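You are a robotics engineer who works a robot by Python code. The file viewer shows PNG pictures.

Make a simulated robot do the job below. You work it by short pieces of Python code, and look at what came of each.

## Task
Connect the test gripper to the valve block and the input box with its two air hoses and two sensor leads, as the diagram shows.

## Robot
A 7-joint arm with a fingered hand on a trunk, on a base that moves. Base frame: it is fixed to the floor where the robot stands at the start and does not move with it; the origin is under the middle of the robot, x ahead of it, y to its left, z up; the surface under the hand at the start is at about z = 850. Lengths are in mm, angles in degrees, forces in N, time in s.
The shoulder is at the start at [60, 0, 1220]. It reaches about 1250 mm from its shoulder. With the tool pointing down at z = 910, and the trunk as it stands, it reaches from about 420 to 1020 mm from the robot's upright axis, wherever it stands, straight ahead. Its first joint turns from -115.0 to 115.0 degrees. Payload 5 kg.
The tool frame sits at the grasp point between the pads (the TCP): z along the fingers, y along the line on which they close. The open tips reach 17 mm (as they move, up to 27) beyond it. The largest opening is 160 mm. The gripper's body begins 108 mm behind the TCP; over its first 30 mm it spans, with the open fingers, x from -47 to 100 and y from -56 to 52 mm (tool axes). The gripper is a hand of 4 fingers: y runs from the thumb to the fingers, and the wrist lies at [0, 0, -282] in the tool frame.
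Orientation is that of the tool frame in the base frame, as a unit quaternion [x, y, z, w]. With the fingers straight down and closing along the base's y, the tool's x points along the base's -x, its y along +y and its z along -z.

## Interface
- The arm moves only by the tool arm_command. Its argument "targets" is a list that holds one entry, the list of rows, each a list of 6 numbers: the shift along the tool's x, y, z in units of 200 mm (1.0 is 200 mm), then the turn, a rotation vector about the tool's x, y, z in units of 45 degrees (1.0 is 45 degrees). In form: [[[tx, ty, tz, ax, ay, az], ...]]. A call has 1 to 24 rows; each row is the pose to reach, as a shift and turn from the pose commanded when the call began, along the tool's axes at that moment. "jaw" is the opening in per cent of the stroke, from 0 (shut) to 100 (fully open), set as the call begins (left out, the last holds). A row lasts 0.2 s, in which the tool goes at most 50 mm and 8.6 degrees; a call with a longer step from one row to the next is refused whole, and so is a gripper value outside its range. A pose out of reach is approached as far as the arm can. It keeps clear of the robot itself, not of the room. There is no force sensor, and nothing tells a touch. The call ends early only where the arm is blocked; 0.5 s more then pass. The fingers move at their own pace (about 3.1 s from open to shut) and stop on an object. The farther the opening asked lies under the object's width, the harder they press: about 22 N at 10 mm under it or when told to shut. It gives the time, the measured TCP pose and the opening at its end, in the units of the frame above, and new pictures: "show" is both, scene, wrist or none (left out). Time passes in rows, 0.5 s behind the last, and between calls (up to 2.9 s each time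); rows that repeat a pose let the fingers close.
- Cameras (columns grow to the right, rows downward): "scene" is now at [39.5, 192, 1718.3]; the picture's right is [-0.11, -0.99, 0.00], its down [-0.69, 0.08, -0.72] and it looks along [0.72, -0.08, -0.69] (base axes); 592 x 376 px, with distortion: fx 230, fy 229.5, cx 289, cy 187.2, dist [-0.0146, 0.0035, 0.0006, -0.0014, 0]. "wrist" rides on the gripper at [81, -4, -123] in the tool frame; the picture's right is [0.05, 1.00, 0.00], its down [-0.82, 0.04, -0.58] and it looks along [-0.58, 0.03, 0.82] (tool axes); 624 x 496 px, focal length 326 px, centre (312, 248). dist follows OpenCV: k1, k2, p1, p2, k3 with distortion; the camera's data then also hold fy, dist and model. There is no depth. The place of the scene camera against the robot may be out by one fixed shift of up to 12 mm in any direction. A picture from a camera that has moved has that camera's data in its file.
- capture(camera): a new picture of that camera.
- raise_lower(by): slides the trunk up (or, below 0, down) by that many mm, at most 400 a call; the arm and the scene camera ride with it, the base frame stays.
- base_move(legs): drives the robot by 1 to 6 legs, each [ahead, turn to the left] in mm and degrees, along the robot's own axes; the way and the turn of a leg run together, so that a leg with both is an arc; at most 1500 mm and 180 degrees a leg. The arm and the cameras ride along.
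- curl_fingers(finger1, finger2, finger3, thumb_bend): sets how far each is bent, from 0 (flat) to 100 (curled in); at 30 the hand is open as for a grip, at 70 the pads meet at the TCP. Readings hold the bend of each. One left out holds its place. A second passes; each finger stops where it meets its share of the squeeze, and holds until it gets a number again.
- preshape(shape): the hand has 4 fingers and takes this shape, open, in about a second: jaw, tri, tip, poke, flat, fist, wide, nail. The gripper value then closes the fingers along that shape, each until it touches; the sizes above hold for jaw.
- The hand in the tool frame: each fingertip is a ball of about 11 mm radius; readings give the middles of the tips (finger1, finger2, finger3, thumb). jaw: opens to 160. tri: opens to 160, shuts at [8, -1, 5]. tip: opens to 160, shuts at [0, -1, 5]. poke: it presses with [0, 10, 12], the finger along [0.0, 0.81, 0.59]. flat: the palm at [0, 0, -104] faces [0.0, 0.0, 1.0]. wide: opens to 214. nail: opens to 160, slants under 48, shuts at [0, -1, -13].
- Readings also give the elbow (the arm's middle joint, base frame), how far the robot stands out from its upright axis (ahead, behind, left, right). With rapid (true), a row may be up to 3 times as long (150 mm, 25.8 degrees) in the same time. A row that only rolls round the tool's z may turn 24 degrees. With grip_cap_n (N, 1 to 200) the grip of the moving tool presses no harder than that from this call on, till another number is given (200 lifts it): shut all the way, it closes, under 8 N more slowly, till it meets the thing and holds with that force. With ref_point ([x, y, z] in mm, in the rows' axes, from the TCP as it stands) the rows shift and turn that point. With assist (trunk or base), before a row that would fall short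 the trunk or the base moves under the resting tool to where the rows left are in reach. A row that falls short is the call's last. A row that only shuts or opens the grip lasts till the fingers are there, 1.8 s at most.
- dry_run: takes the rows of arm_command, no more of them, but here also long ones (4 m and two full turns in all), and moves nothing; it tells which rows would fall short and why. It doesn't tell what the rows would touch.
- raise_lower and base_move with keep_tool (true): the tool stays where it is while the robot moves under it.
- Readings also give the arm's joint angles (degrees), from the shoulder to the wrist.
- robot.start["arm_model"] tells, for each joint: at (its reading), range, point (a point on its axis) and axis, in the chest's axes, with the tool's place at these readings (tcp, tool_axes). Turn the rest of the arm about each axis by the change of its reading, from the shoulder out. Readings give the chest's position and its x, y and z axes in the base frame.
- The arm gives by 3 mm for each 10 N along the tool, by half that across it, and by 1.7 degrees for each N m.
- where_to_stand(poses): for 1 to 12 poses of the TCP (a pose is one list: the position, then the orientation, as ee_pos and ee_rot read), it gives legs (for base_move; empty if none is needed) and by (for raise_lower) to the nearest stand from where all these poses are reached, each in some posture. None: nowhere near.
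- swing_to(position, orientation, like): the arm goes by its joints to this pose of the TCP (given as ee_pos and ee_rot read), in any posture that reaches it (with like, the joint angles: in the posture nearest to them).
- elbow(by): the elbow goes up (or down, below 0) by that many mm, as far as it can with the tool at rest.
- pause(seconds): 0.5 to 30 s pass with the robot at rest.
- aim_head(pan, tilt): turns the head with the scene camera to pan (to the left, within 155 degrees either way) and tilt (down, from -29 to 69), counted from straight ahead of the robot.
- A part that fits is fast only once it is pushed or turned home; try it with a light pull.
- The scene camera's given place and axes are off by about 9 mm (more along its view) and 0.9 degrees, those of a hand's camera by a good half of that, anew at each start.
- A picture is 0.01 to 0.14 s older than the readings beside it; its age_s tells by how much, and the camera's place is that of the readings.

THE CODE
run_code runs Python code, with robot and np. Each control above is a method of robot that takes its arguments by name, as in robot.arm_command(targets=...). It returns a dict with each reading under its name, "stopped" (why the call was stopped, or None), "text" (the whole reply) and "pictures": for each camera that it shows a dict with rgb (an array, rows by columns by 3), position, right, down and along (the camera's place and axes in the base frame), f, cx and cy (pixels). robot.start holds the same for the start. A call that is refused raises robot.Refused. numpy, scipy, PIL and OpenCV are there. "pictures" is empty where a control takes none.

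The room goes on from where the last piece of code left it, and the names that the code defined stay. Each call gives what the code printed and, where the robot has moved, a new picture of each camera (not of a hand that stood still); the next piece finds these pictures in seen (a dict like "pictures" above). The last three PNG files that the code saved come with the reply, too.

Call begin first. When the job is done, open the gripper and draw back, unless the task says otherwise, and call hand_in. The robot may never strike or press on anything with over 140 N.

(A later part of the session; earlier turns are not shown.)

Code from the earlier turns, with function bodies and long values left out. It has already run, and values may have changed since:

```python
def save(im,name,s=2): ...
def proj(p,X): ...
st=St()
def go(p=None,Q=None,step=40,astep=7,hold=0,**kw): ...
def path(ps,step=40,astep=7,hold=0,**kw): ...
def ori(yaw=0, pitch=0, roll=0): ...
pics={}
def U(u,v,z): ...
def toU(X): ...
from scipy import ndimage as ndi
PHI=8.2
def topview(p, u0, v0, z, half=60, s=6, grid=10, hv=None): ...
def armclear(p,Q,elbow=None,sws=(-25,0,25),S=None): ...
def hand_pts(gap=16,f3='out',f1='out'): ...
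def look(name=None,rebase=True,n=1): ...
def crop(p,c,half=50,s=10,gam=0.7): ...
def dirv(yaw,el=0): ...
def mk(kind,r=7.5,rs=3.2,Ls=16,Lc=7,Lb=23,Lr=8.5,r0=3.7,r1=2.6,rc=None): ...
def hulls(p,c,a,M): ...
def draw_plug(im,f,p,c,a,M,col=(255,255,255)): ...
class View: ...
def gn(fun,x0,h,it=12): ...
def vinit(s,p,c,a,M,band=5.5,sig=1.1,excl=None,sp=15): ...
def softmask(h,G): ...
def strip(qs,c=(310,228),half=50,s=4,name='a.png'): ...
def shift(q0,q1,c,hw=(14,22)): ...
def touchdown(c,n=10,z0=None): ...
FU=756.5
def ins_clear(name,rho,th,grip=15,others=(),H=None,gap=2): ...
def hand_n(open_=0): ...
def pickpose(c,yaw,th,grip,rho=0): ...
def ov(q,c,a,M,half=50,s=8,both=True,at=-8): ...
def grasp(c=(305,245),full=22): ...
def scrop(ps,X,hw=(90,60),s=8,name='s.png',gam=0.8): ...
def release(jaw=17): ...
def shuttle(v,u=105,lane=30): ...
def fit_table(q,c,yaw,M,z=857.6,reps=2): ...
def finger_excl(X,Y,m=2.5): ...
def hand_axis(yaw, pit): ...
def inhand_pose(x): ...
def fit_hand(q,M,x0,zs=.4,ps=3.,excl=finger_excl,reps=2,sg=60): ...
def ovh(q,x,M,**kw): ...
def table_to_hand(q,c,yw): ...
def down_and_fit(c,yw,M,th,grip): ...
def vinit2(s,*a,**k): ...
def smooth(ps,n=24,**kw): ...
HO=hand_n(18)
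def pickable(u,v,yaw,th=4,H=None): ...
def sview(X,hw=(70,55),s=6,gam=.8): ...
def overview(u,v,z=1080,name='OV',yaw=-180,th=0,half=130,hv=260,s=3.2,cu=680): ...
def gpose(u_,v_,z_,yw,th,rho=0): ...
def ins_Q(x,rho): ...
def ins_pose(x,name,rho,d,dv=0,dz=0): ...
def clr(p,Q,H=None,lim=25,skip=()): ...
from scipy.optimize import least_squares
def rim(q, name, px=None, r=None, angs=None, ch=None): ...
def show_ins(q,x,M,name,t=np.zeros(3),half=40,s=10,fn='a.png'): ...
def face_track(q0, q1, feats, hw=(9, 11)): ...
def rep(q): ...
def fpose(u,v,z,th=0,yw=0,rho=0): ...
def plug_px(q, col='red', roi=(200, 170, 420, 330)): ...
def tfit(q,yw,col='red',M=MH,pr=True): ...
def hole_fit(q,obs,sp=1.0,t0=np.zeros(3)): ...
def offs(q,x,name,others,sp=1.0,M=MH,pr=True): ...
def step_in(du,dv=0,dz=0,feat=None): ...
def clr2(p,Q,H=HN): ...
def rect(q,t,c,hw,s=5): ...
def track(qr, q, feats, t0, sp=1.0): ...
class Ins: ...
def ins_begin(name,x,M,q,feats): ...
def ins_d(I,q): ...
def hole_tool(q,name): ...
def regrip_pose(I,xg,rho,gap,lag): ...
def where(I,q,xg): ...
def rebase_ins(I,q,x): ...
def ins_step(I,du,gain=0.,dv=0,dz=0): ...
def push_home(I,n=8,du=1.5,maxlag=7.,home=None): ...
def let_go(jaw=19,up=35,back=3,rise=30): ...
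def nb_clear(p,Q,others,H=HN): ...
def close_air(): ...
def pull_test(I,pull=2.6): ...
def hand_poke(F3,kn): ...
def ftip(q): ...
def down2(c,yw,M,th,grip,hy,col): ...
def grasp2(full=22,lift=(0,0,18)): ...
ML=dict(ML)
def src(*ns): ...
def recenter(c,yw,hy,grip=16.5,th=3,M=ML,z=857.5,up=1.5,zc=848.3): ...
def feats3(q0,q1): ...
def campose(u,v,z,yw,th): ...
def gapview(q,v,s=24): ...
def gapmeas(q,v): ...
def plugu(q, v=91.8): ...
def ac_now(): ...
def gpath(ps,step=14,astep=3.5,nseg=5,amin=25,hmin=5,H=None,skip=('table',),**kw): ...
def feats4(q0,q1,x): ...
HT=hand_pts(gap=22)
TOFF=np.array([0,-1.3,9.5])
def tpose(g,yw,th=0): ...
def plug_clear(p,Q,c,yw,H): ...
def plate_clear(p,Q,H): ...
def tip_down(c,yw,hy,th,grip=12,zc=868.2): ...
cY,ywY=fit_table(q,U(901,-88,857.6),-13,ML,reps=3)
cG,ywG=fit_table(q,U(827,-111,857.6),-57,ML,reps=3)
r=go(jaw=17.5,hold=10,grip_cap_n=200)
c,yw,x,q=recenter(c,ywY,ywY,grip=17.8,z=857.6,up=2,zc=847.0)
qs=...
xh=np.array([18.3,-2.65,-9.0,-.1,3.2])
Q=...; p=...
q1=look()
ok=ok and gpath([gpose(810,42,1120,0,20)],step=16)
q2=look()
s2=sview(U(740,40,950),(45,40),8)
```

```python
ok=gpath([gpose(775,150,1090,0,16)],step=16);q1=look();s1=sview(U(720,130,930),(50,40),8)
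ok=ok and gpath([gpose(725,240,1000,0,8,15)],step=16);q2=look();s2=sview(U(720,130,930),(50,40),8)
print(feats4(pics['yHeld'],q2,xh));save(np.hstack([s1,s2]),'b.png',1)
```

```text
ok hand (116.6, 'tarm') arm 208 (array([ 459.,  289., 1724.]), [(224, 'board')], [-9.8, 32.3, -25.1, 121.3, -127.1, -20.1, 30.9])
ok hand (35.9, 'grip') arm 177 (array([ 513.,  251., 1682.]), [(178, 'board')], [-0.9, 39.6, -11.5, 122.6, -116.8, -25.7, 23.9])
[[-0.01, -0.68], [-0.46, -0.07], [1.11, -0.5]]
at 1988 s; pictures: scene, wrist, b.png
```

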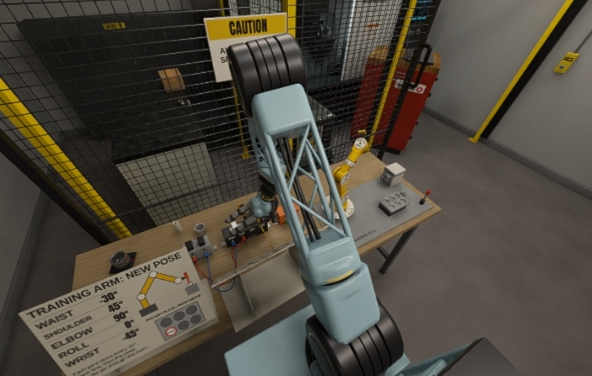

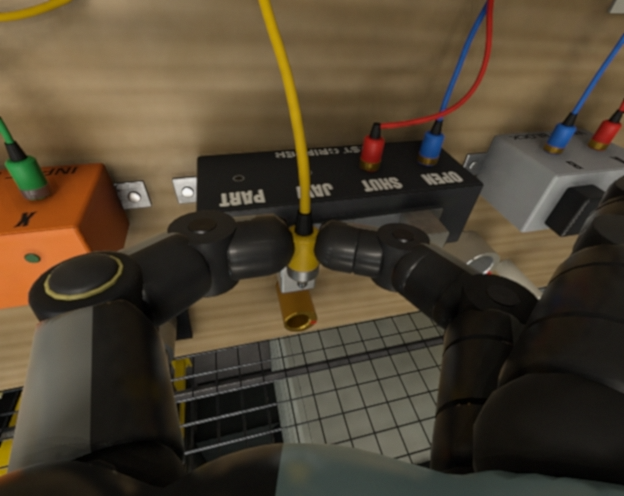

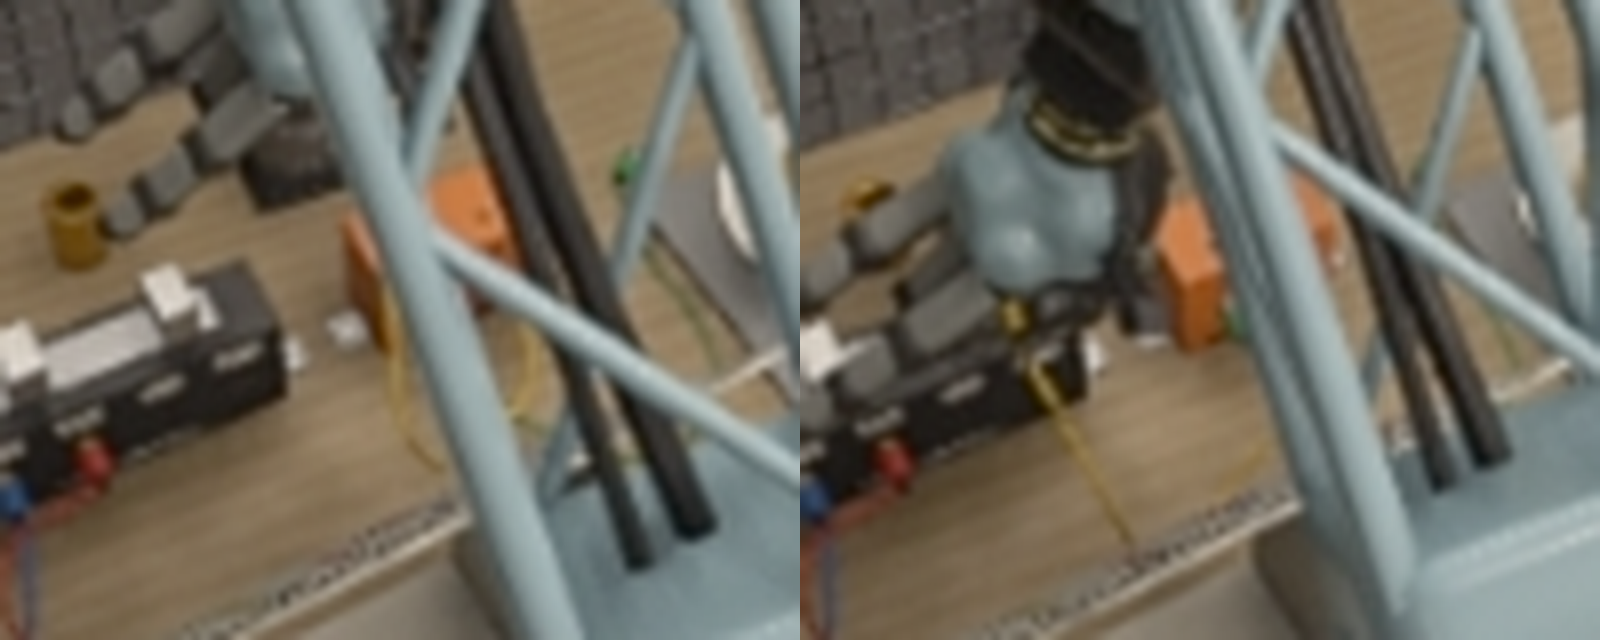

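```python
p,Q=ins_pose(xh,'JAW',41,23)
ok=gpath([(p+[0,0,45],Q),(p,Q)],step=10,astep=3,hmin=4);q=look(rebase=False)
print(feats4(pics['yHeld'],q,xh));x1=fit_hand(q,ML,xh,zs=.15,ps=1.5);print(x1)
print(rim(q,'JAW'),rim(q,'PART'))
save(crop(q,(290,310),110,4,gam=.45)[0],'a.png',1)
```

```text
ok hand (17.9, 'board') arm 102 (array([ 595.,  131., 1546.]), [(104, 'board')], [15.7, 58.9, -1.6, 112.0, -111.0, -45.1, 8.5])
[[0.71, -0.63], [-0.29, -0.37], [4.98, -1.79]]
[17.74 -2.67 -8.96 -0.54  5.24]
(array([303.25, 305.41]), array([756.5 , 268.5 , 889.94]), np.float64(2.840606498994906)) (array([212.97, 359.7 ]), array([756.5 , 217.73, 890.07]), np.float64(2.9707127375694338))
at 1992 s; pictures: scene, wrist, a.png
```

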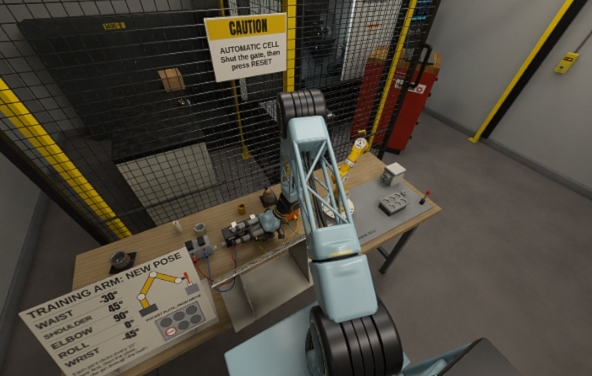

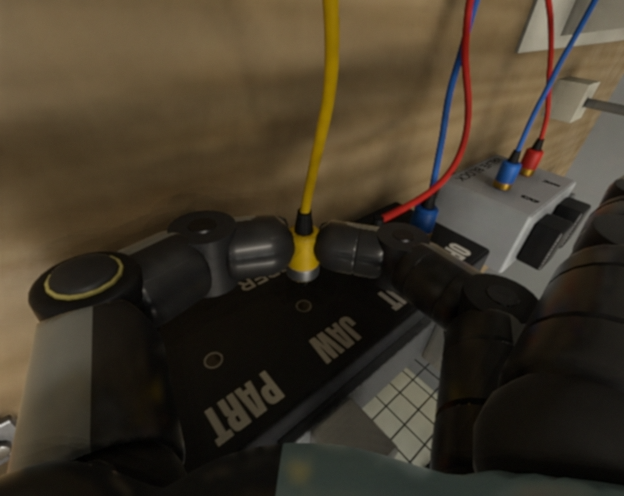

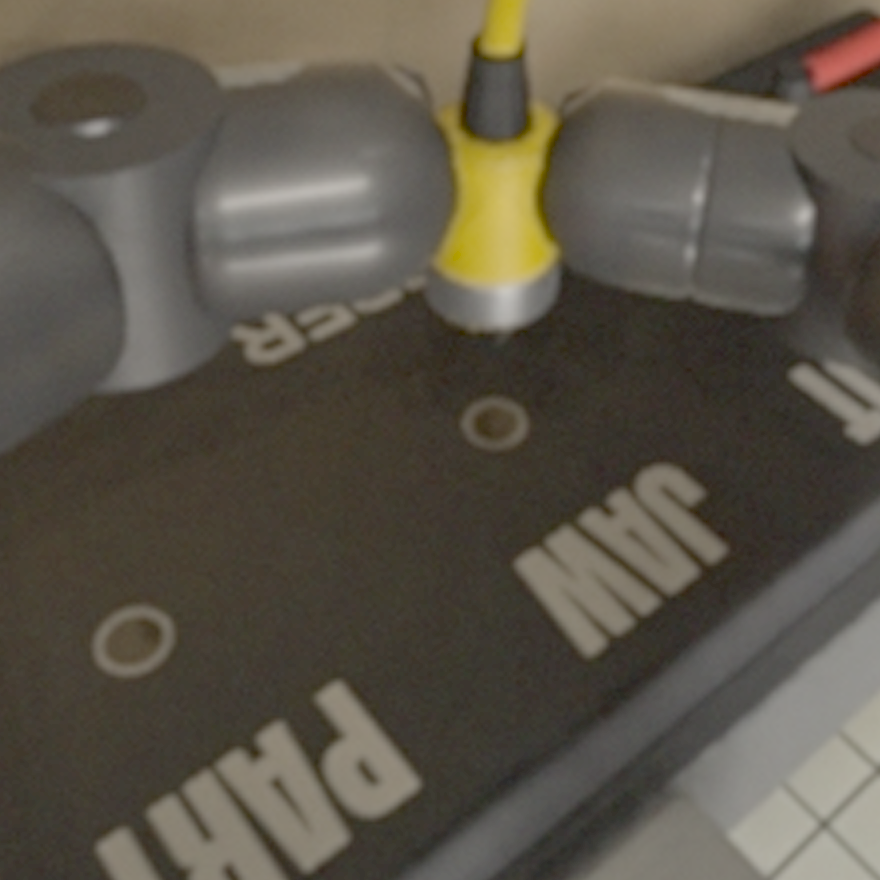

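```python
def ring(q,name,r=3.5):
    c=rim(q,name)[1];g=ndi.gaussian_filter(q['rgb'].astype(np.float32).mean(2),.5);angs=np.radians(np.arange(0,360,10))
    for it in range(3):
        rs=np.linspace(r-1.4,r+1.4,29);E=[]
        for a in angs:
            m=proj(q,np.array([U(FU,c[1]+s*np.cos(a),c[2]+s*np.sin(a)) for s in rs]));f=ndi.map_coordinates(g,[m[:,1],m[:,0]],order=3)
            f=f-np.linspace(f[:3].mean(),f[-3:].mean(),len(f));w=np.clip(f-.5*f.max(),0,None);E.append((w*rs).sum()/max(w.sum(),1e-6))
        A=np.c_[np.cos(angs),np.sin(angs),np.ones(len(angs))];s=least_squares(lambda s:A@s-np.array(E),[0,0,r],loss='soft_l1',f_scale=.1).x;c[1:]+=s[:2]
    return proj(q,U(*c))[0],c,s[2]
ob={k:ring(q,k) for k in('JAW','PART')};print(ob)
t,f=hole_fit(q,{k:v[0] for k,v in ob.items()},2,np.array([-1.2,.4,2.0]));q['t']=t;print(t,f)
xh=np.array([18.05,-2.67,-8.9,-.3,3.4])
I=ins_begin('JAW',xh,ML,q,[(216.7,890,6,6),(216.7,914,14,7),(266.7,914,12,7)]);I.boot=(304,229);print(I.d)
qs=[ins_step(I,4,.9)];qs.append(ins_step(I,3,.6));qs.append(ins_step(I,min(3,I.d[0]-3),.6));qs.append(ins_step(I,min(1.5,I.d[0]-2),.4))
show_ins(qs[-1],xh,ML,'JAW',qs[-1]['t'],half=35,s=10)
```

```text
{'JAW': (array([303.22, 305.4 ]), array([756.5 , 268.5 , 889.92]), np.float64(3.570154910303912)), 'PART': (array([212.99, 359.64]), array([756.5 , 217.74, 890.04]), np.float64(3.5849521993616724))}
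[-1.84  0.68  1.23] [ 0.24  0.41 -0.2  -0.32 -0.32  0.14 -0.39]
[12.94  0.4   1.94]
cmd [4.   0.36 1.75] hole-tip [ 8.99 -0.33 -0.76] lag [-0.63  0.49  0.5 ] boot [0.06 0.09] [0.98, 0.95, 0.91] rot [ 0.1  0.2 -0.1]
cmd [7.   0.17 1.29] hole-tip [ 5.74 -0.01 -0.28] lag [-0.35  0.42  0.45] boot [0.04 0.12] [0.98, 0.95, 0.91] rot [-0.   0.1 -0.1]
cmd [9.74 0.16 1.12] hole-tip [3.06 0.77 0.04] lag [-0.43 -0.39  0.34] boot [0.06 0.04] [0.98, 0.95, 0.91] rot [-0.1  0.2 -0.1]
cmd [10.8   0.47  1.14] hole-tip [2.1  1.22 0.26] lag [-0.54 -1.18  0.09] boot [0.05 0.05] [0.98, 0.95, 0.91] rot [-0.   0.2 -0.2]
at 1997 s; pictures: scene, wrist, a.png
```

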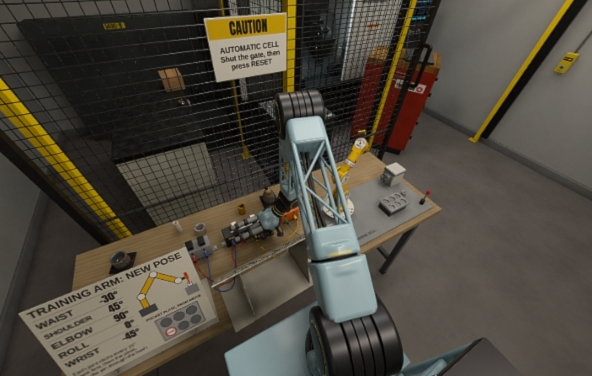

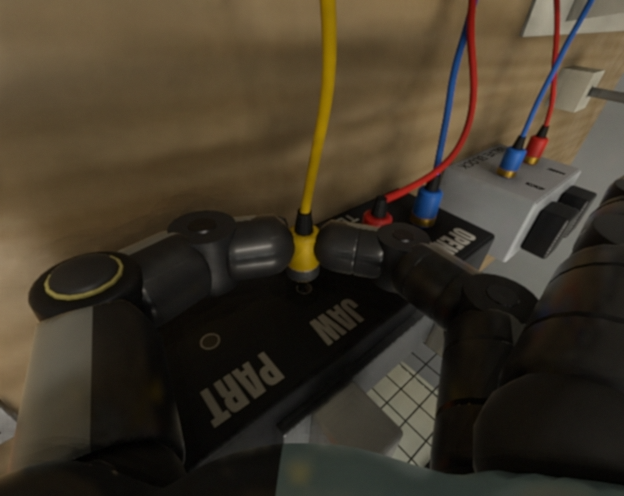

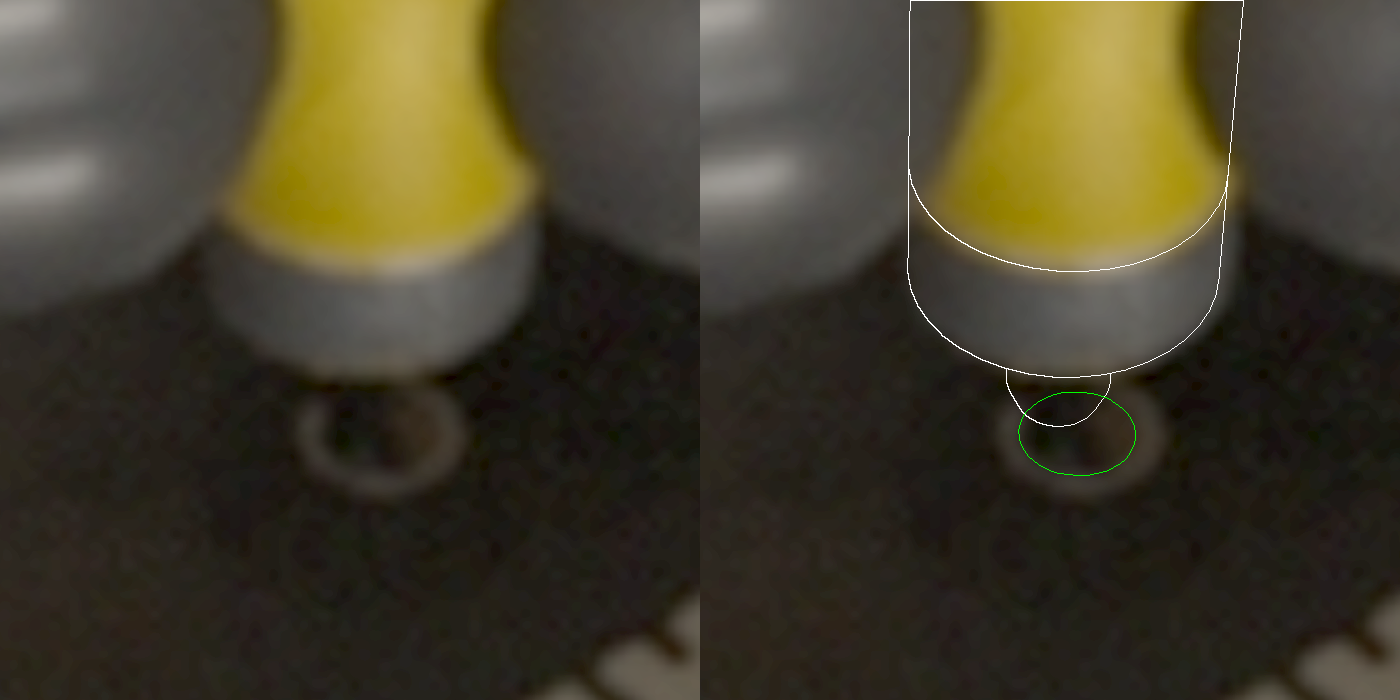

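```python
xh=np.array([18.05,-2.4,-8.9,-.1,3.4]);I.x=xh.copy();I.d=ins_d(I,I.q);print(I.d)
for i in range(4):
    q=ins_step(I,0,.8)
    if np.hypot(I.d[1],I.d[2])<.35: break
show_ins(q,xh,ML,'JAW',q['t'],half=35,s=10)
```

```text
[2.1  0.95 0.02]
cmd [10.8   1.23  1.15] hole-tip [ 1.16 -0.09 -0.41] lag [ 0.41 -0.89  0.49] boot [ 0.14 -0.2 ] [0.97, 0.95, 0.91] rot [-0.   0.2 -0.1]
cmd [10.8   1.16  0.83] hole-tip [ 1.17 -0.09 -0.43] lag [ 0.4  -0.82  0.84] boot [ 0.14 -0.21] [0.98, 0.95, 0.91] rot [ 0.   0.2 -0.1]
cmd [10.8   1.08  0.48] hole-tip [ 1.14 -0.11 -0.41] lag [ 0.43 -0.73  1.16] boot [ 0.15 -0.2 ] [0.98, 0.95, 0.91] rot [-0.   0.2 -0.1]
cmd [10.8   0.99  0.16] hole-tip [ 1.16 -0.1  -0.42] lag [ 0.41 -0.65  1.49] boot [ 0.13 -0.23] [0.98, 0.95, 0.91] rot [-0.   0.2 -0.1]
at 2000 s; pictures: scene, wrist, a.png
```

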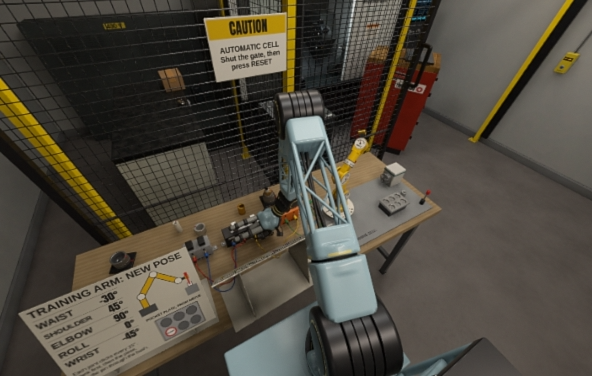

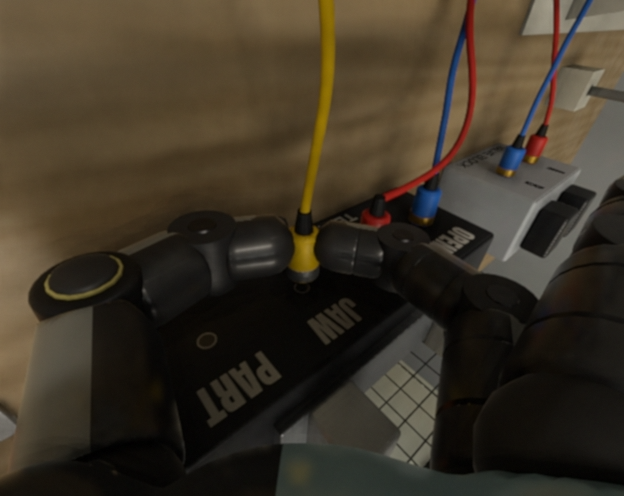

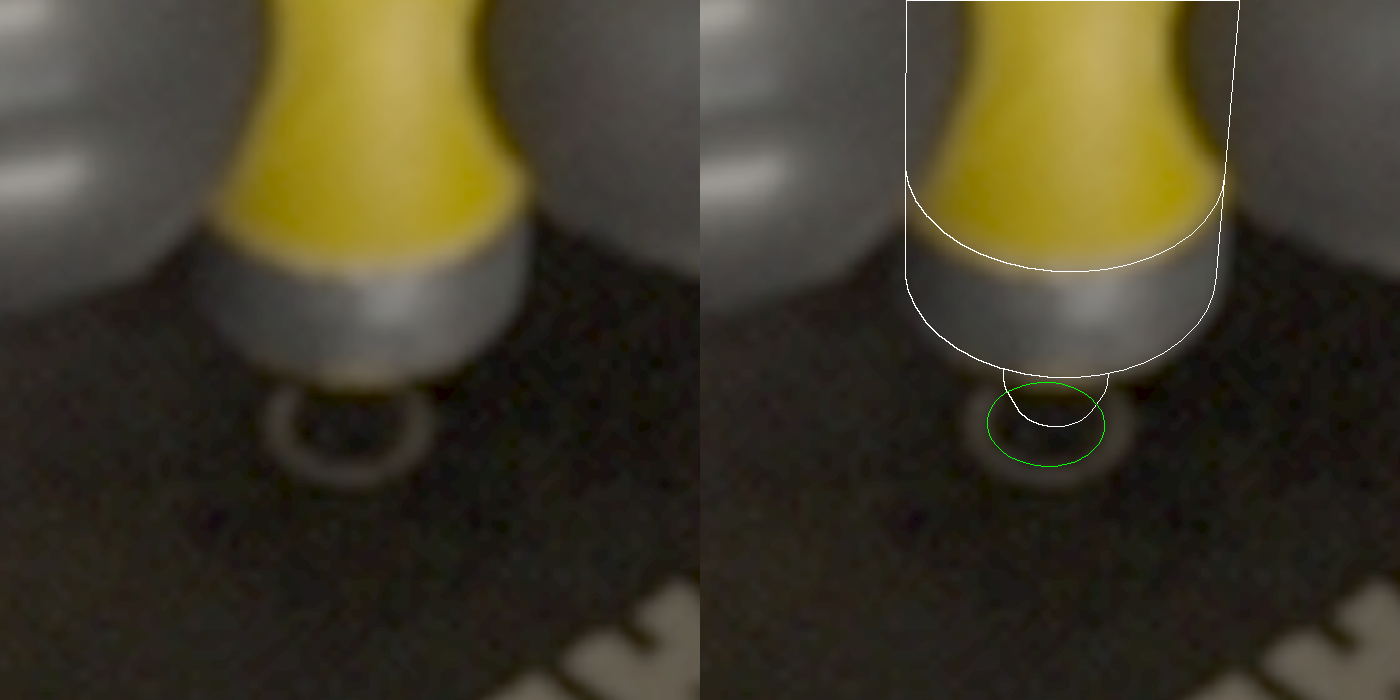

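```python
I.lag0=-.3;q_pre=I.q;I.qb=I.q
qs=[ins_step(I,1.2,0,dz=.5)];print(feats4(q_pre,qs[-1],xh))
for i in range(5):
    if abs(I.slip[1])>3.5 or I.lag0-I.lag[0]>3: break
    qs.append(ins_step(I,1.2));print(feats4(q_pre,qs[-1],xh))
save(np.hstack([crop(q_,(304,258),40,4,gam=.45)[0] for q_ in qs]),'a.png',1)
```

```text
cmd [12.    0.99  0.66] hole-tip [ 0.06 -0.17 -0.52] lag [ 0.31 -0.57  1.08] boot [ 0.11 -0.06] [0.97, 0.95, 0.91] rot [-0.   0.2 -0.2]
[[0.11, -0.35], [-0.01, -0.03], [-0.21, -0.16]]
cmd [13.2   0.99  0.66] hole-tip [-0.75 -0.18 -0.61] lag [-0.06 -0.49  1.21] boot [ 0.09 -0.21] [0.98, 0.95, 0.91] rot [-0.   0.1  0. ]
[[0.21, -0.37], [0.04, -0.15], [-0.24, -0.31]]
cmd [14.4   0.99  0.66] hole-tip [-1.52 -0.25 -0.29] lag [-0.5  -0.43  0.89] boot [ 0.   -0.36] [0.98, 0.95, 0.91] rot [-0.   0.1 -0. ]
[[0.29, -0.71], [-0.14, -0.34], [-0.17, -0.29]]
cmd [15.6   0.99  0.66] hole-tip [-2.41  0.01 -0.41] lag [-0.81 -0.69  1.  ] boot [-0.02 -0.38] [0.98, 0.95, 0.91] rot [ 0.   0.1 -0. ]
[[0.16, -0.75], [-0.1, -0.35], [-1.52, -0.9]]
cmd [16.8   0.99  0.66] hole-tip [-2.87  0.21 -0.5 ] lag [-1.55 -0.88  1.1 ] boot [ 0.01 -0.45] [0.97, 0.95, 0.91] rot [0.  0.1 0. ]
[[0.1, -0.78], [-0.09, -0.42], [1.17, -0.94]]
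cmd [18.    0.99  0.66] hole-tip [-3.34 -0.3   0.2 ] lag [-2.26 -0.35  0.4 ] boot [ 0.02 -0.73] [0.98, 0.95, 0.91] rot [-0.   0.1  0. ]
[[0.05, -1.15], [-0.14, -0.74], [-0.29, -0.35]]
at 2006 s; pictures: scene, wrist, a.png
```

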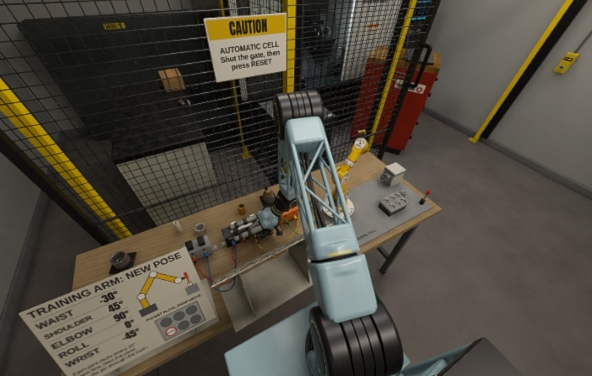

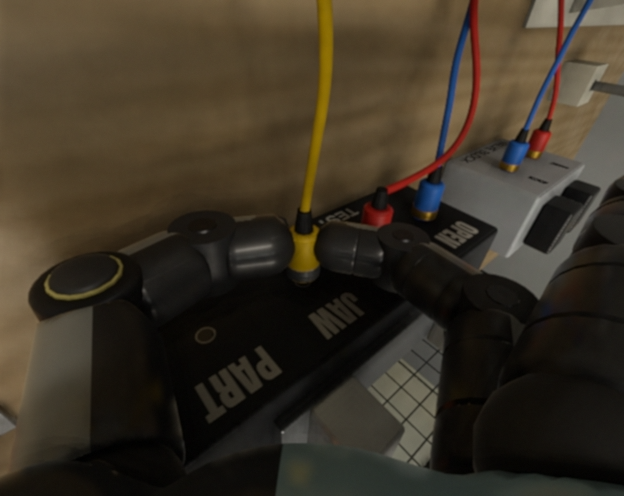

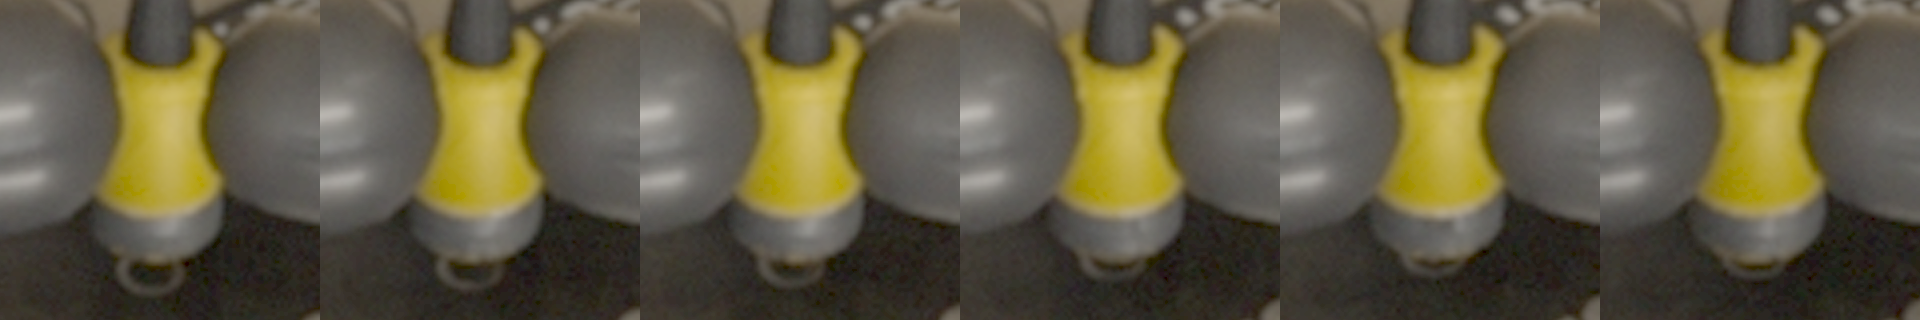

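```python
qs=[qs[-1]];prev=None;still=0
for i in range(9):
    qs.append(ins_step(I,1.4));cu=plugu(qs[-1],266.7);print('   collar',cu)
    still=still+1 if (prev is not None and cu-prev<.25) else 0;prev=cu
    if abs(I.slip[1])>3 or I.lag0-I.lag[0]>7 or (still>=2 and I.d[0]<-7): break
save(np.hstack([crop(q_,(304,258),40,4,gam=.45)[0] for q_ in qs[::2][-5:]+qs[-1:]]),'a.png',1)
```

```text
cmd [19.4   0.99  0.66] hole-tip [-4.02 -0.27  0.08] lag [-3.   -0.41  0.51] boot [ 0.01 -0.87] [0.97, 0.95, 0.91] rot [ 0.   0.1 -0. ]
   collar 743.32
cmd [20.8   0.99  0.66] hole-tip [-4.74  0.02 -0.12] lag [-3.68 -0.68  0.75] boot [-0.   -0.99] [0.96, 0.95, 0.91] rot [-0.1  0.2  0. ]
   collar 744.41
cmd [22.2   0.99  0.66] hole-tip [-7.02 -0.09 -0.31] lag [-2.79 -0.57  0.93] boot [-0.31 -0.56] [0.95, 0.95, 0.91] rot [0.  0.1 0.1]
   collar 746.67
cmd [23.6   0.99  0.66] hole-tip [-8.43  0.16 -0.47] lag [-2.79 -0.82  1.08] boot [-0.35 -0.53] [0.95, 0.95, 0.9] rot [-0.   0.1  0. ]
   collar 748.28
cmd [25.    0.99  0.66] hole-tip [-8.92  0.26 -0.19] lag [-3.7  -0.92  0.8 ] boot [-0.01 -0.64] [0.96, 0.95, 0.9] rot [-0.1  0.1  0. ]
   collar 748.68
cmd [26.4   0.99  0.66] hole-tip [-9.3   0.29 -0.62] lag [-4.71 -0.94  1.23] boot [ 0.05 -0.92] [0.96, 0.95, 0.89] rot [-0.1  0.1  0. ]
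   collar 749.19
cmd [27.8   0.99  0.66] hole-tip [-9.81  0.43 -0.86] lag [-5.6  -1.07  1.47] boot [ 0.28 -1.87] [0.96, 0.95, 0.88] rot [-0.   0.1  0.1]
   collar 749.35
cmd [29.2   0.99  0.66] hole-tip [-10.66   0.42  -0.89] lag [-6.15 -1.06  1.49] boot [ 0.32 -3.65] [0.94, 0.95, 0.87] rot [-0.   0.1  0.1]
   collar 749.21
at 2014 s; pictures: scene, wrist, a.png
```

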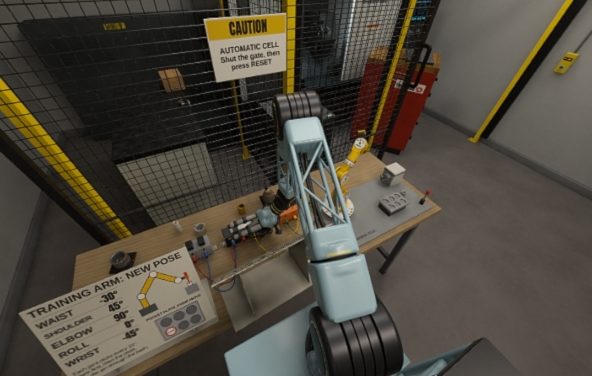

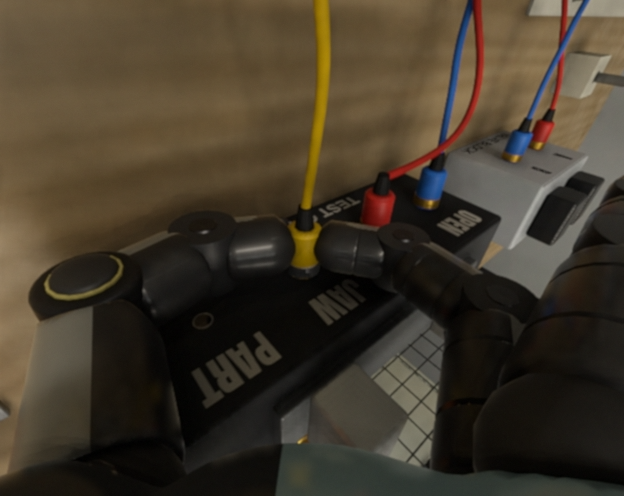

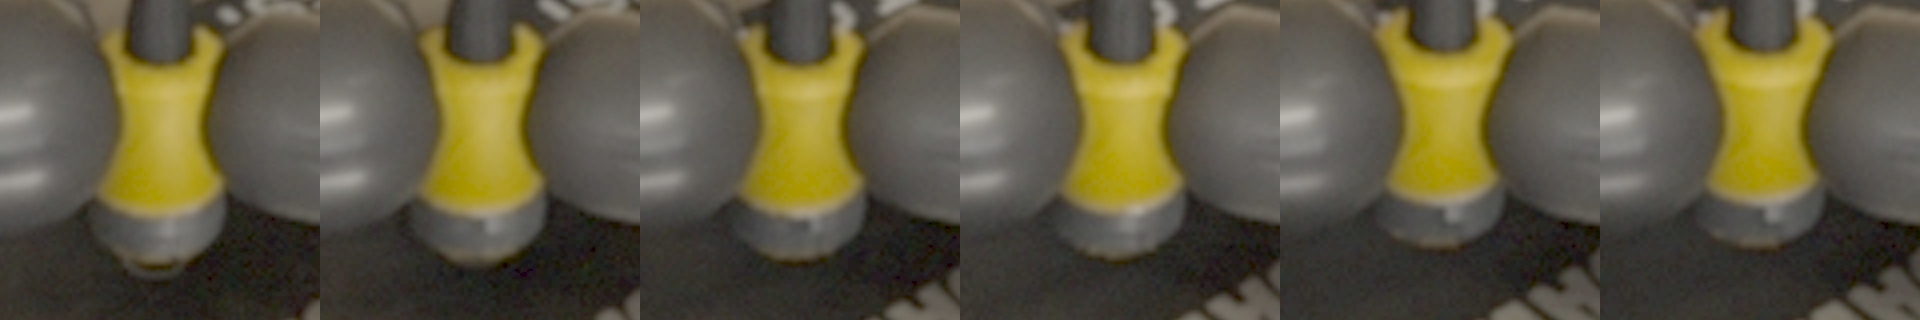

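```python
d=pull_test(I,pull=2.4);print(plugu(I.q,266.7))
ins_step(I,3);ins_step(I,I.lag[0]-I.lag0);print(plugu(I.q,266.7))
r=release(13);q1=look(rebase=False);where(I,q1,xh);print(plugu(q1,266.7));IJ=I
p1=st.p+U(-2,0,0);p2=p1+U(-2,0,0)+st.R.apply([0,0,-24])
ok=gpath([(p1,st.R),(p2,st.R)],step=6,H=HO,hmin=0,amin=10)
ok=ok and gpath([(p2+U(-8,0,45),st.R),gpose(730,255,1000,0,0,15),campose(752,280,1135,0,-10)],step=16,astep=4,H=HO,hmin=2,amin=10)
q=look('JAW_done');print(gapmeas(q,266.7),gapmeas(q,316.6),gapmeas(q,366.5))
save((255*(np.hstack([gapview(q,v_,20) for v_ in(366.5,316.6,266.7)])/255.)**.6).astype(np.uint8),'a.png',1)
```

```text
cmd [26.7   0.99  0.66] hole-tip [-10.43   0.42  -1.02] lag [-3.88 -1.09  1.61] boot [ 0.39 -3.38] [0.94, 0.95, 0.88] rot [-0.1  0.1 -0. ]
cmd [24.2   0.99  0.66] hole-tip [-10.24   0.49  -1.04] lag [-1.57 -1.17  1.63] boot [ 0.29 -3.12] [0.94, 0.95, 0.87] rot [-0.1  0.1 -0. ]
cmd [21.7   0.99  0.66] hole-tip [-9.77  0.42 -0.96] lag [ 0.46 -1.1   1.49] boot [ 0.05 -2.67] [0.96, 0.95, 0.88] rot [ 0.   0.  -0.1]
cmd [20.07  0.99  0.66] hole-tip [-9.64  0.34 -0.82] lag [ 1.97 -1.03  1.35] boot [ 0.01 -2.6 ] [0.96, 0.95, 0.88] rot [ 0.   0.  -0.1]
cmd [22.34  0.99  0.66] hole-tip [-9.78  0.29 -0.69] lag [-0.15 -0.95  1.23] boot [ 0.09 -3.  ] [0.96, 0.95, 0.89] rot [ 0.1  0.  -0. ]
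748.77
cmd [25.34  0.99  0.66] hole-tip [-10.2    0.39  -0.99] lag [-2.74 -1.05  1.53] boot [ 0.05 -3.87] [0.95, 0.95, 0.88] rot [ 0.   0.  -0.1]
cmd [22.9   0.99  0.66] hole-tip [-10.01   0.47  -0.88] lag [-0.48 -1.11  1.42] boot [ 0.16 -3.43] [0.95, 0.95, 0.89] rot [ 0.  0. -0.]
749.04
hole [-15.37  -2.38  -8.14] axis [-1.   -0.    0.05] socket axis at the pinch y,z [-2.32 -8.92] dist 15.388222109473967
748.74
ok hand (7.4, 'grip') arm 120 (array([ 588.,  134., 1556.]), [(122, 'tarm')], [15.5, 57.5, -2.9, 109.9, -114.0, -47.4, 12.5])
ok hand (12.6, 'grip') arm 120 (array([ 553.,  415., 1598.]), [(176, 'board')], [-25.2, 52.8, -32.5, 97.0, -146.4, -51.3, 66.5])
(np.float64(756.13), np.float64(747.79), np.float64(8.34), array([ 755.2,  281.3, 1138.5])) (np.float64(756.06), np.float64(747.82), np.float64(8.24), array([ 755.2,  281.3, 1138.5])) (np.float64(755.34), np.float64(747.72), np.float64(7.62), array([ 755.2,  281.3, 1138.5]))
at 2030 s; pictures: scene, wrist, a.png
```

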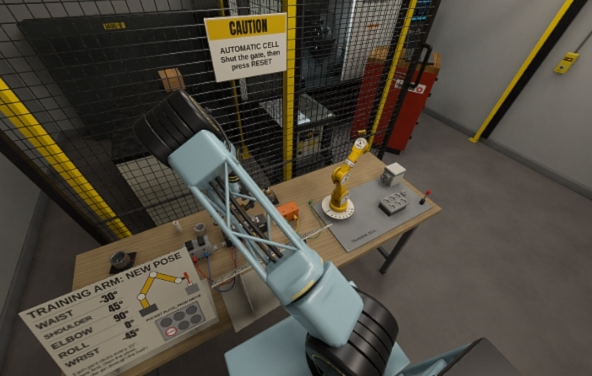

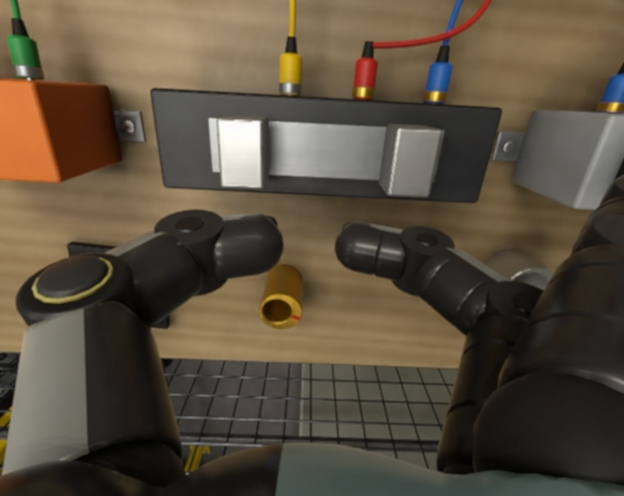

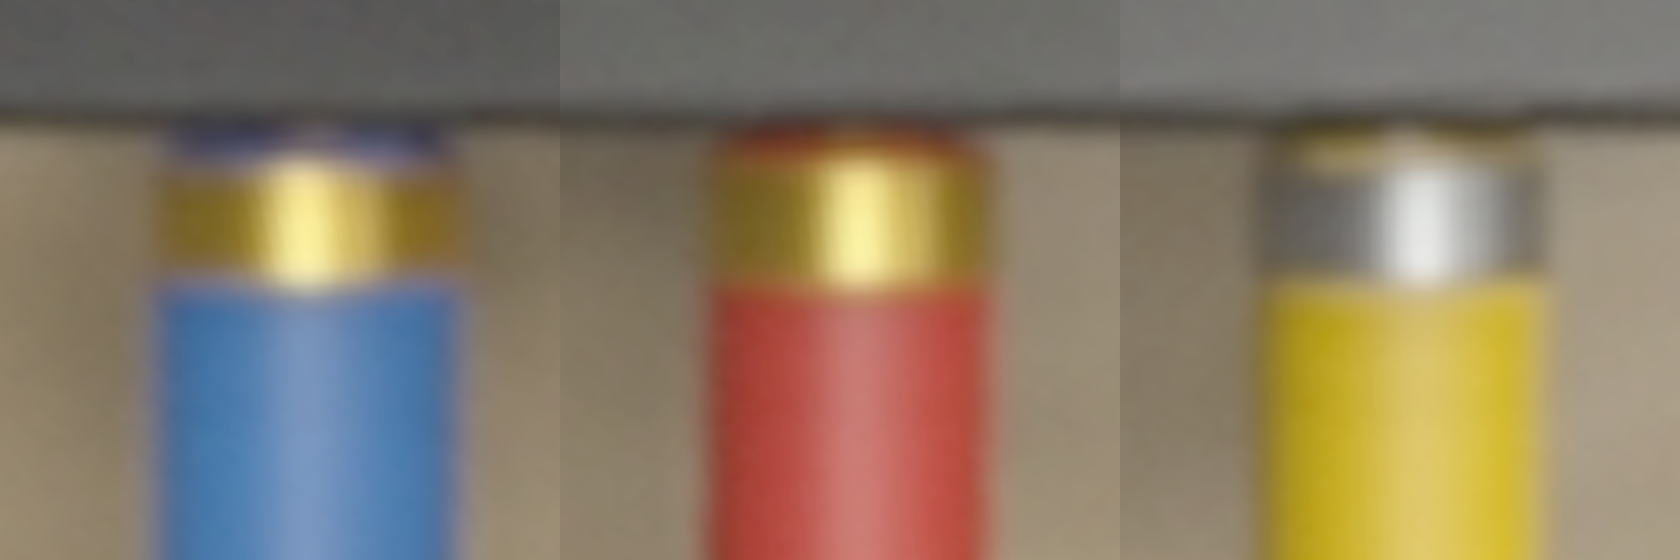

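```python
ok=gpath([campose(700,120,1180,0,-15)],step=25,H=HT,hmin=8);q1=look('loops')
robot.preshape(shape='tip')
ok=gpath([campose(750,-50,1150,-20,-5)],step=25,H=HT,hmin=8,jaw=14,grip_cap_n=200);q=look('two3')
save(np.hstack([topview(q1,700,100,854,130,3,grid=50,hv=200),topview(q,800,-70,856,130,3,grid=50,hv=120)]),'a.png',1)
```

```text
ok hand (24.3, 'grip') arm 178 (array([ 561.,  362., 1607.]), [(179, 'board')], [-19.5, 51.8, -43.3, 102.2, -145.2, -57.4, 49.6])
ok hand (46.1, 'tarm') arm 107 (array([ 608.,  239., 1549.]), [(104, 'tarm')], [-1.4, 59.6, -44.5, 87.0, -134.7, -58.0, 53.1])
at 2038 s; pictures: scene, wrist, a.png
```

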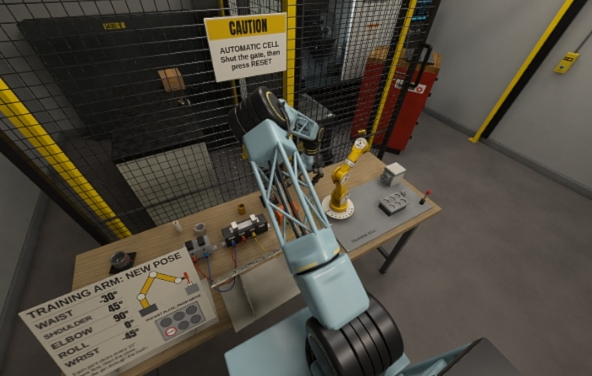

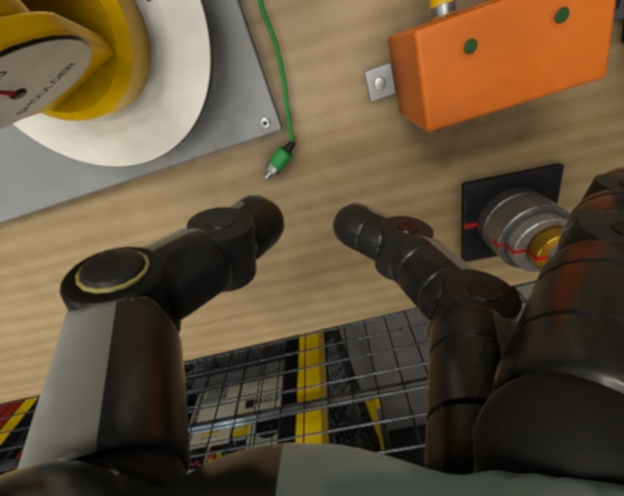

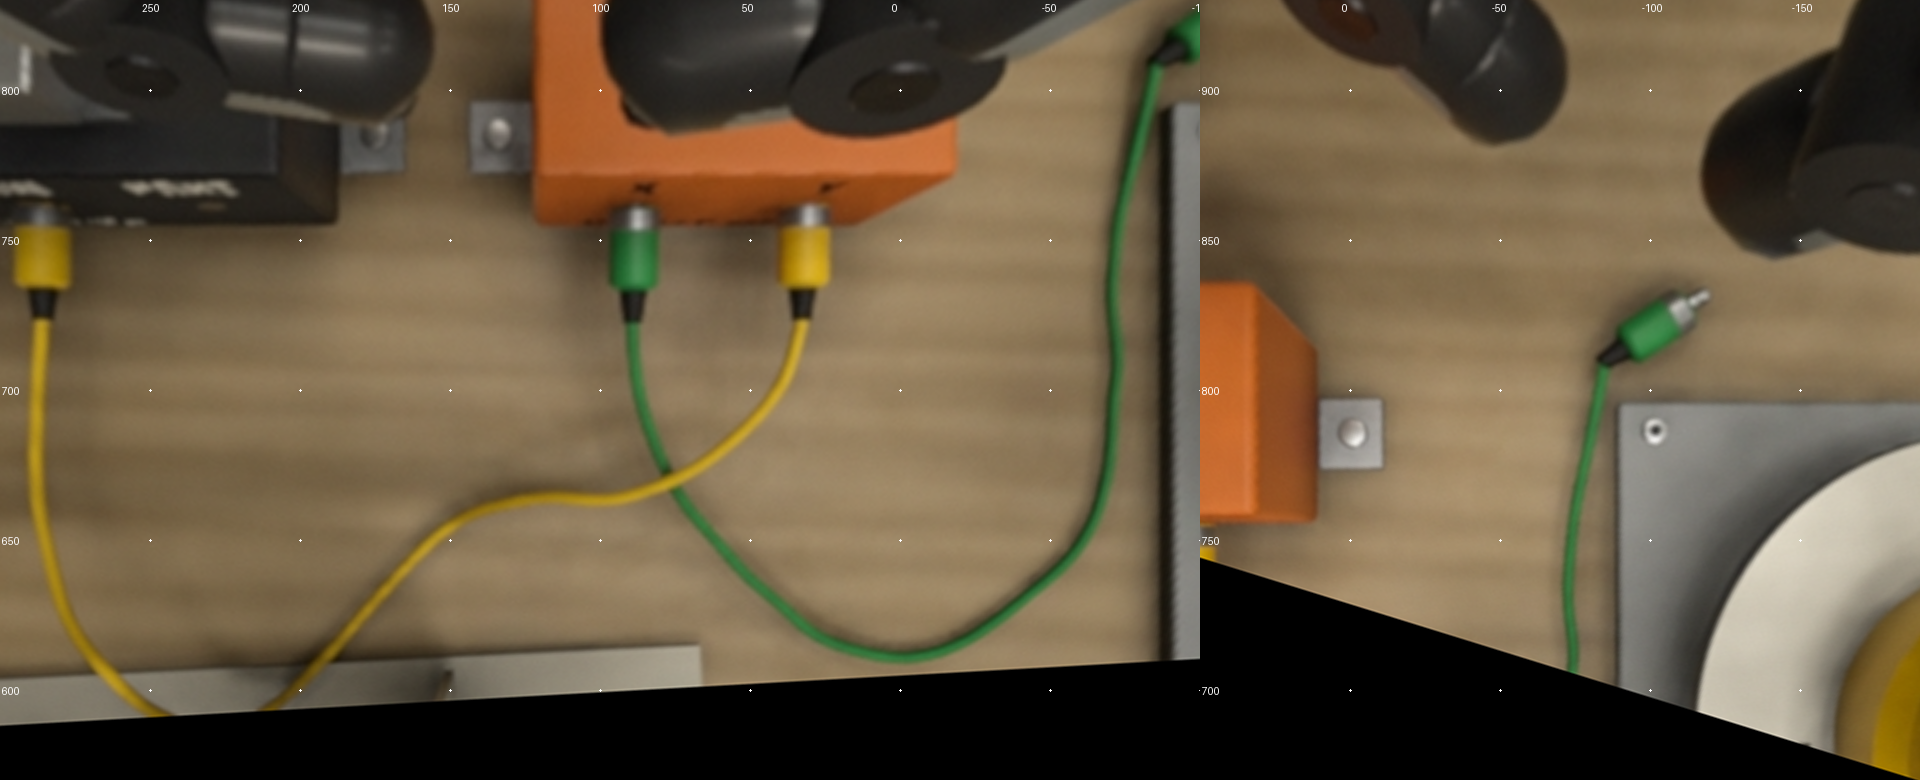

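```python
cG,ywG=fit_table(q,U(827,-112,857.6),-57,ML,reps=3);print(toU(cG),ywG)
for gap in(20,):
  H_=hand_pts(gap=gap)
  for grip in(9,12):
    for hy in(-38,-44,-50):
      for th in(0,-6):
        p,Q=tpose(cG-dirv(ywG)*grip,hy,th);p=p+[0,0,1];print(gap,grip,hy,th,clr(p,Q,H_,lim=20),plug_clear(p,Q,cG,ywG,H_),plate_clear(p,Q,H_),armclear(p,Q)[1])
```

```text
[ 827.18 -111.72  857.7 ] -57.231542106616246
20 9 -38 0 {'tarm': 16.0, 'table': 1.2} 1.4 5.7 (32, 'tarm')
20 9 -38 -6 {'tarm': 17.4, 'table': 1.2} 1.3 6.1 (35, 'tarm')
20 9 -44 0 {'tarm': 13.6, 'table': 1.2} 2.0 4.3 (32, 'tarm')
20 9 -44 -6 {'tarm': 14.8, 'table': 1.2} 1.8 4.6 (32, 'tarm')
20 9 -50 0 {'tarm': 11.6, 'table': 1.2} 2.3 3.1 (32, 'tarm')
20 9 -50 -6 {'tarm': 12.5, 'table': 1.2} 2.3 3.4 (29, 'tarm')
20 12 -38 0 {'tarm': 14.8, 'table': 1.2} 1.4 4.3 (31, 'tarm')
20 12 -38 -6 {'tarm': 16.2, 'table': 1.2} 1.2 4.7 (35, 'tarm')
20 12 -44 0 {'tarm': 12.5, 'table': 1.2} 2.0 3.0 (32, 'tarm')
20 12 -44 -6 {'tarm': 13.6, 'table': 1.2} 1.8 3.3 (32, 'tarm')
20 12 -50 0 {'tarm': 10.6, 'table': 1.2} 2.3 1.8 (32, 'tarm')
20 12 -50 -6 {'tarm': 11.5, 'table': 1.2} 2.3 2.1 (30, 'tarm')
at 2038 s; pictures: none, as the robot has not moved
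```

```python
RHO=[-3.5]
def tpose(g,yw,th=0):
    Q=ori(PHI+yw,th,RHO[0]);return np.array(g)-Q.apply(TOFF),Q
go(jaw=12.5,hold=6,grip_cap_n=200);print(st.r['width'],st.r['fingertips'])
HT=hand_pts(gap=20)
p,Q=tpose(cG-dirv(ywG)*10,-45,-4);print(clr(p+[0,0,2],Q,HT,lim=40),plate_clear(p+[0,0,2],Q,HT),armclear(p,Q),toU(p))
res=tip_down(cG,ywG,-45,-4,grip=10,zc=870)
if res: cG,ywG,q=res;print(ac_now());save(crop(q,(305,212),70,6,gam=.6)[0],'a.png',1)
```

```text
20.7 [[30.2, 125.1, -14.4], [0.4, 20.3, 5.6], [-29.9, 122.8, -13.0], [0.2, -23.4, 4.8]]
{'tarm': 16.4, 'table': 0.9} 5.4 [(59, 'tarm'), (47, 'tarm'), (18, 'tarm')] [ 823.57 -102.45  867.08]
ok hand (33.7, 'tarm') arm 72 (array([ 645.,  213., 1444.]), [(71, 'tarm')], [1.3, 72.7, -44.7, 80.0, -127.2, -55.0, 75.4])
[ 828.55 -109.54  857.7 ] -51.268508510291994 [ 8.95  0.22 12.77 -6.34 -3.79] [ 824.   -102.82  870.42] [ 822.43 -101.61  869.05]
(array([ 649.,  208., 1426.]), [(63, 'tarm')], [1.8, 74.9, -44.0, 78.8, -126.0, -54.0, 75.2])
at 2050 s; pictures: scene, wrist, a.png
```

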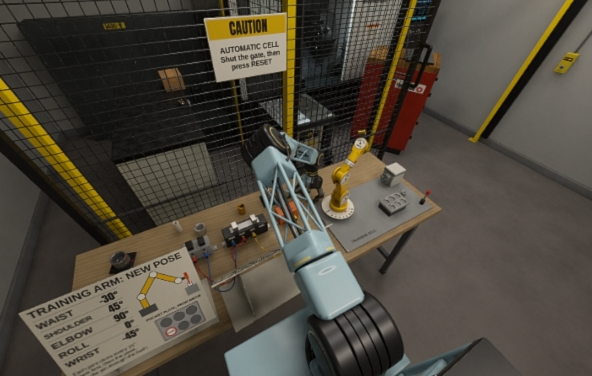

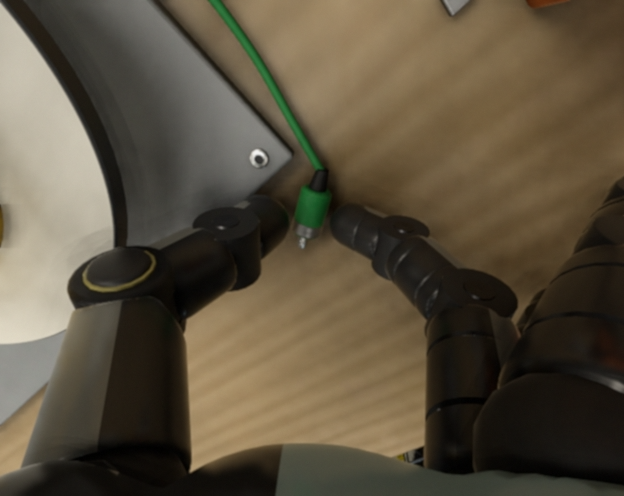

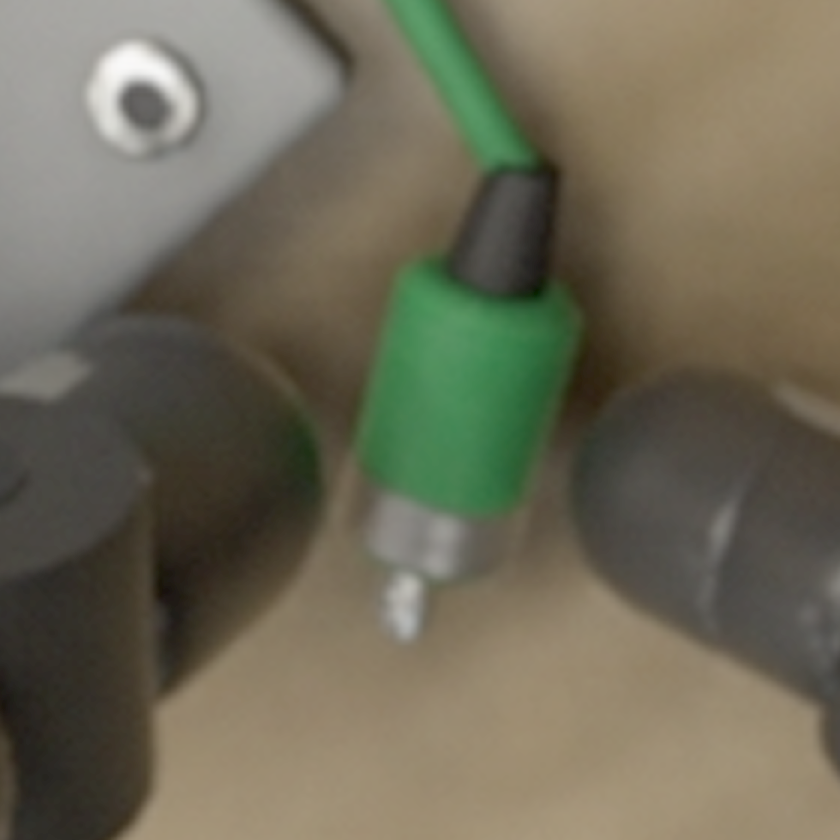

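```python
go(st.p+[0,0,-.5]+dirv(-45)*-2);r=go(jaw=0,grip_cap_n=4,hold=10);print(r['width'],r['fingertips']);q0=look(rebase=False)
p1=st.p+U(8,4,1);go(p1,step=3);q1=look(rebase=False);print(shift(q0,q1,(310,200),(8,8)))
Q=ori(PHI-22,-3,-2)
path([(p1+U(40,19,0),Q)],step=4,astep=1.5);q2=look(rebase=False);print(shift(q0,q2,(310,200),(8,8)),toU(q2['ee'][0]))
strip([q0,q1,q2],c=(305,205),half=70,s=4)
```

```text
7.2 [[30.3, 105.9, -1.1], [-0.1, 12.4, 6.1], [-29.7, 105.6, -1.4], [-0.5, -16.2, 4.5]]
[-1.63 -0.94]
[-1.18 -2.52] [870.92 -78.95 872.04]
at 2060 s; pictures: scene, wrist, a.png
```

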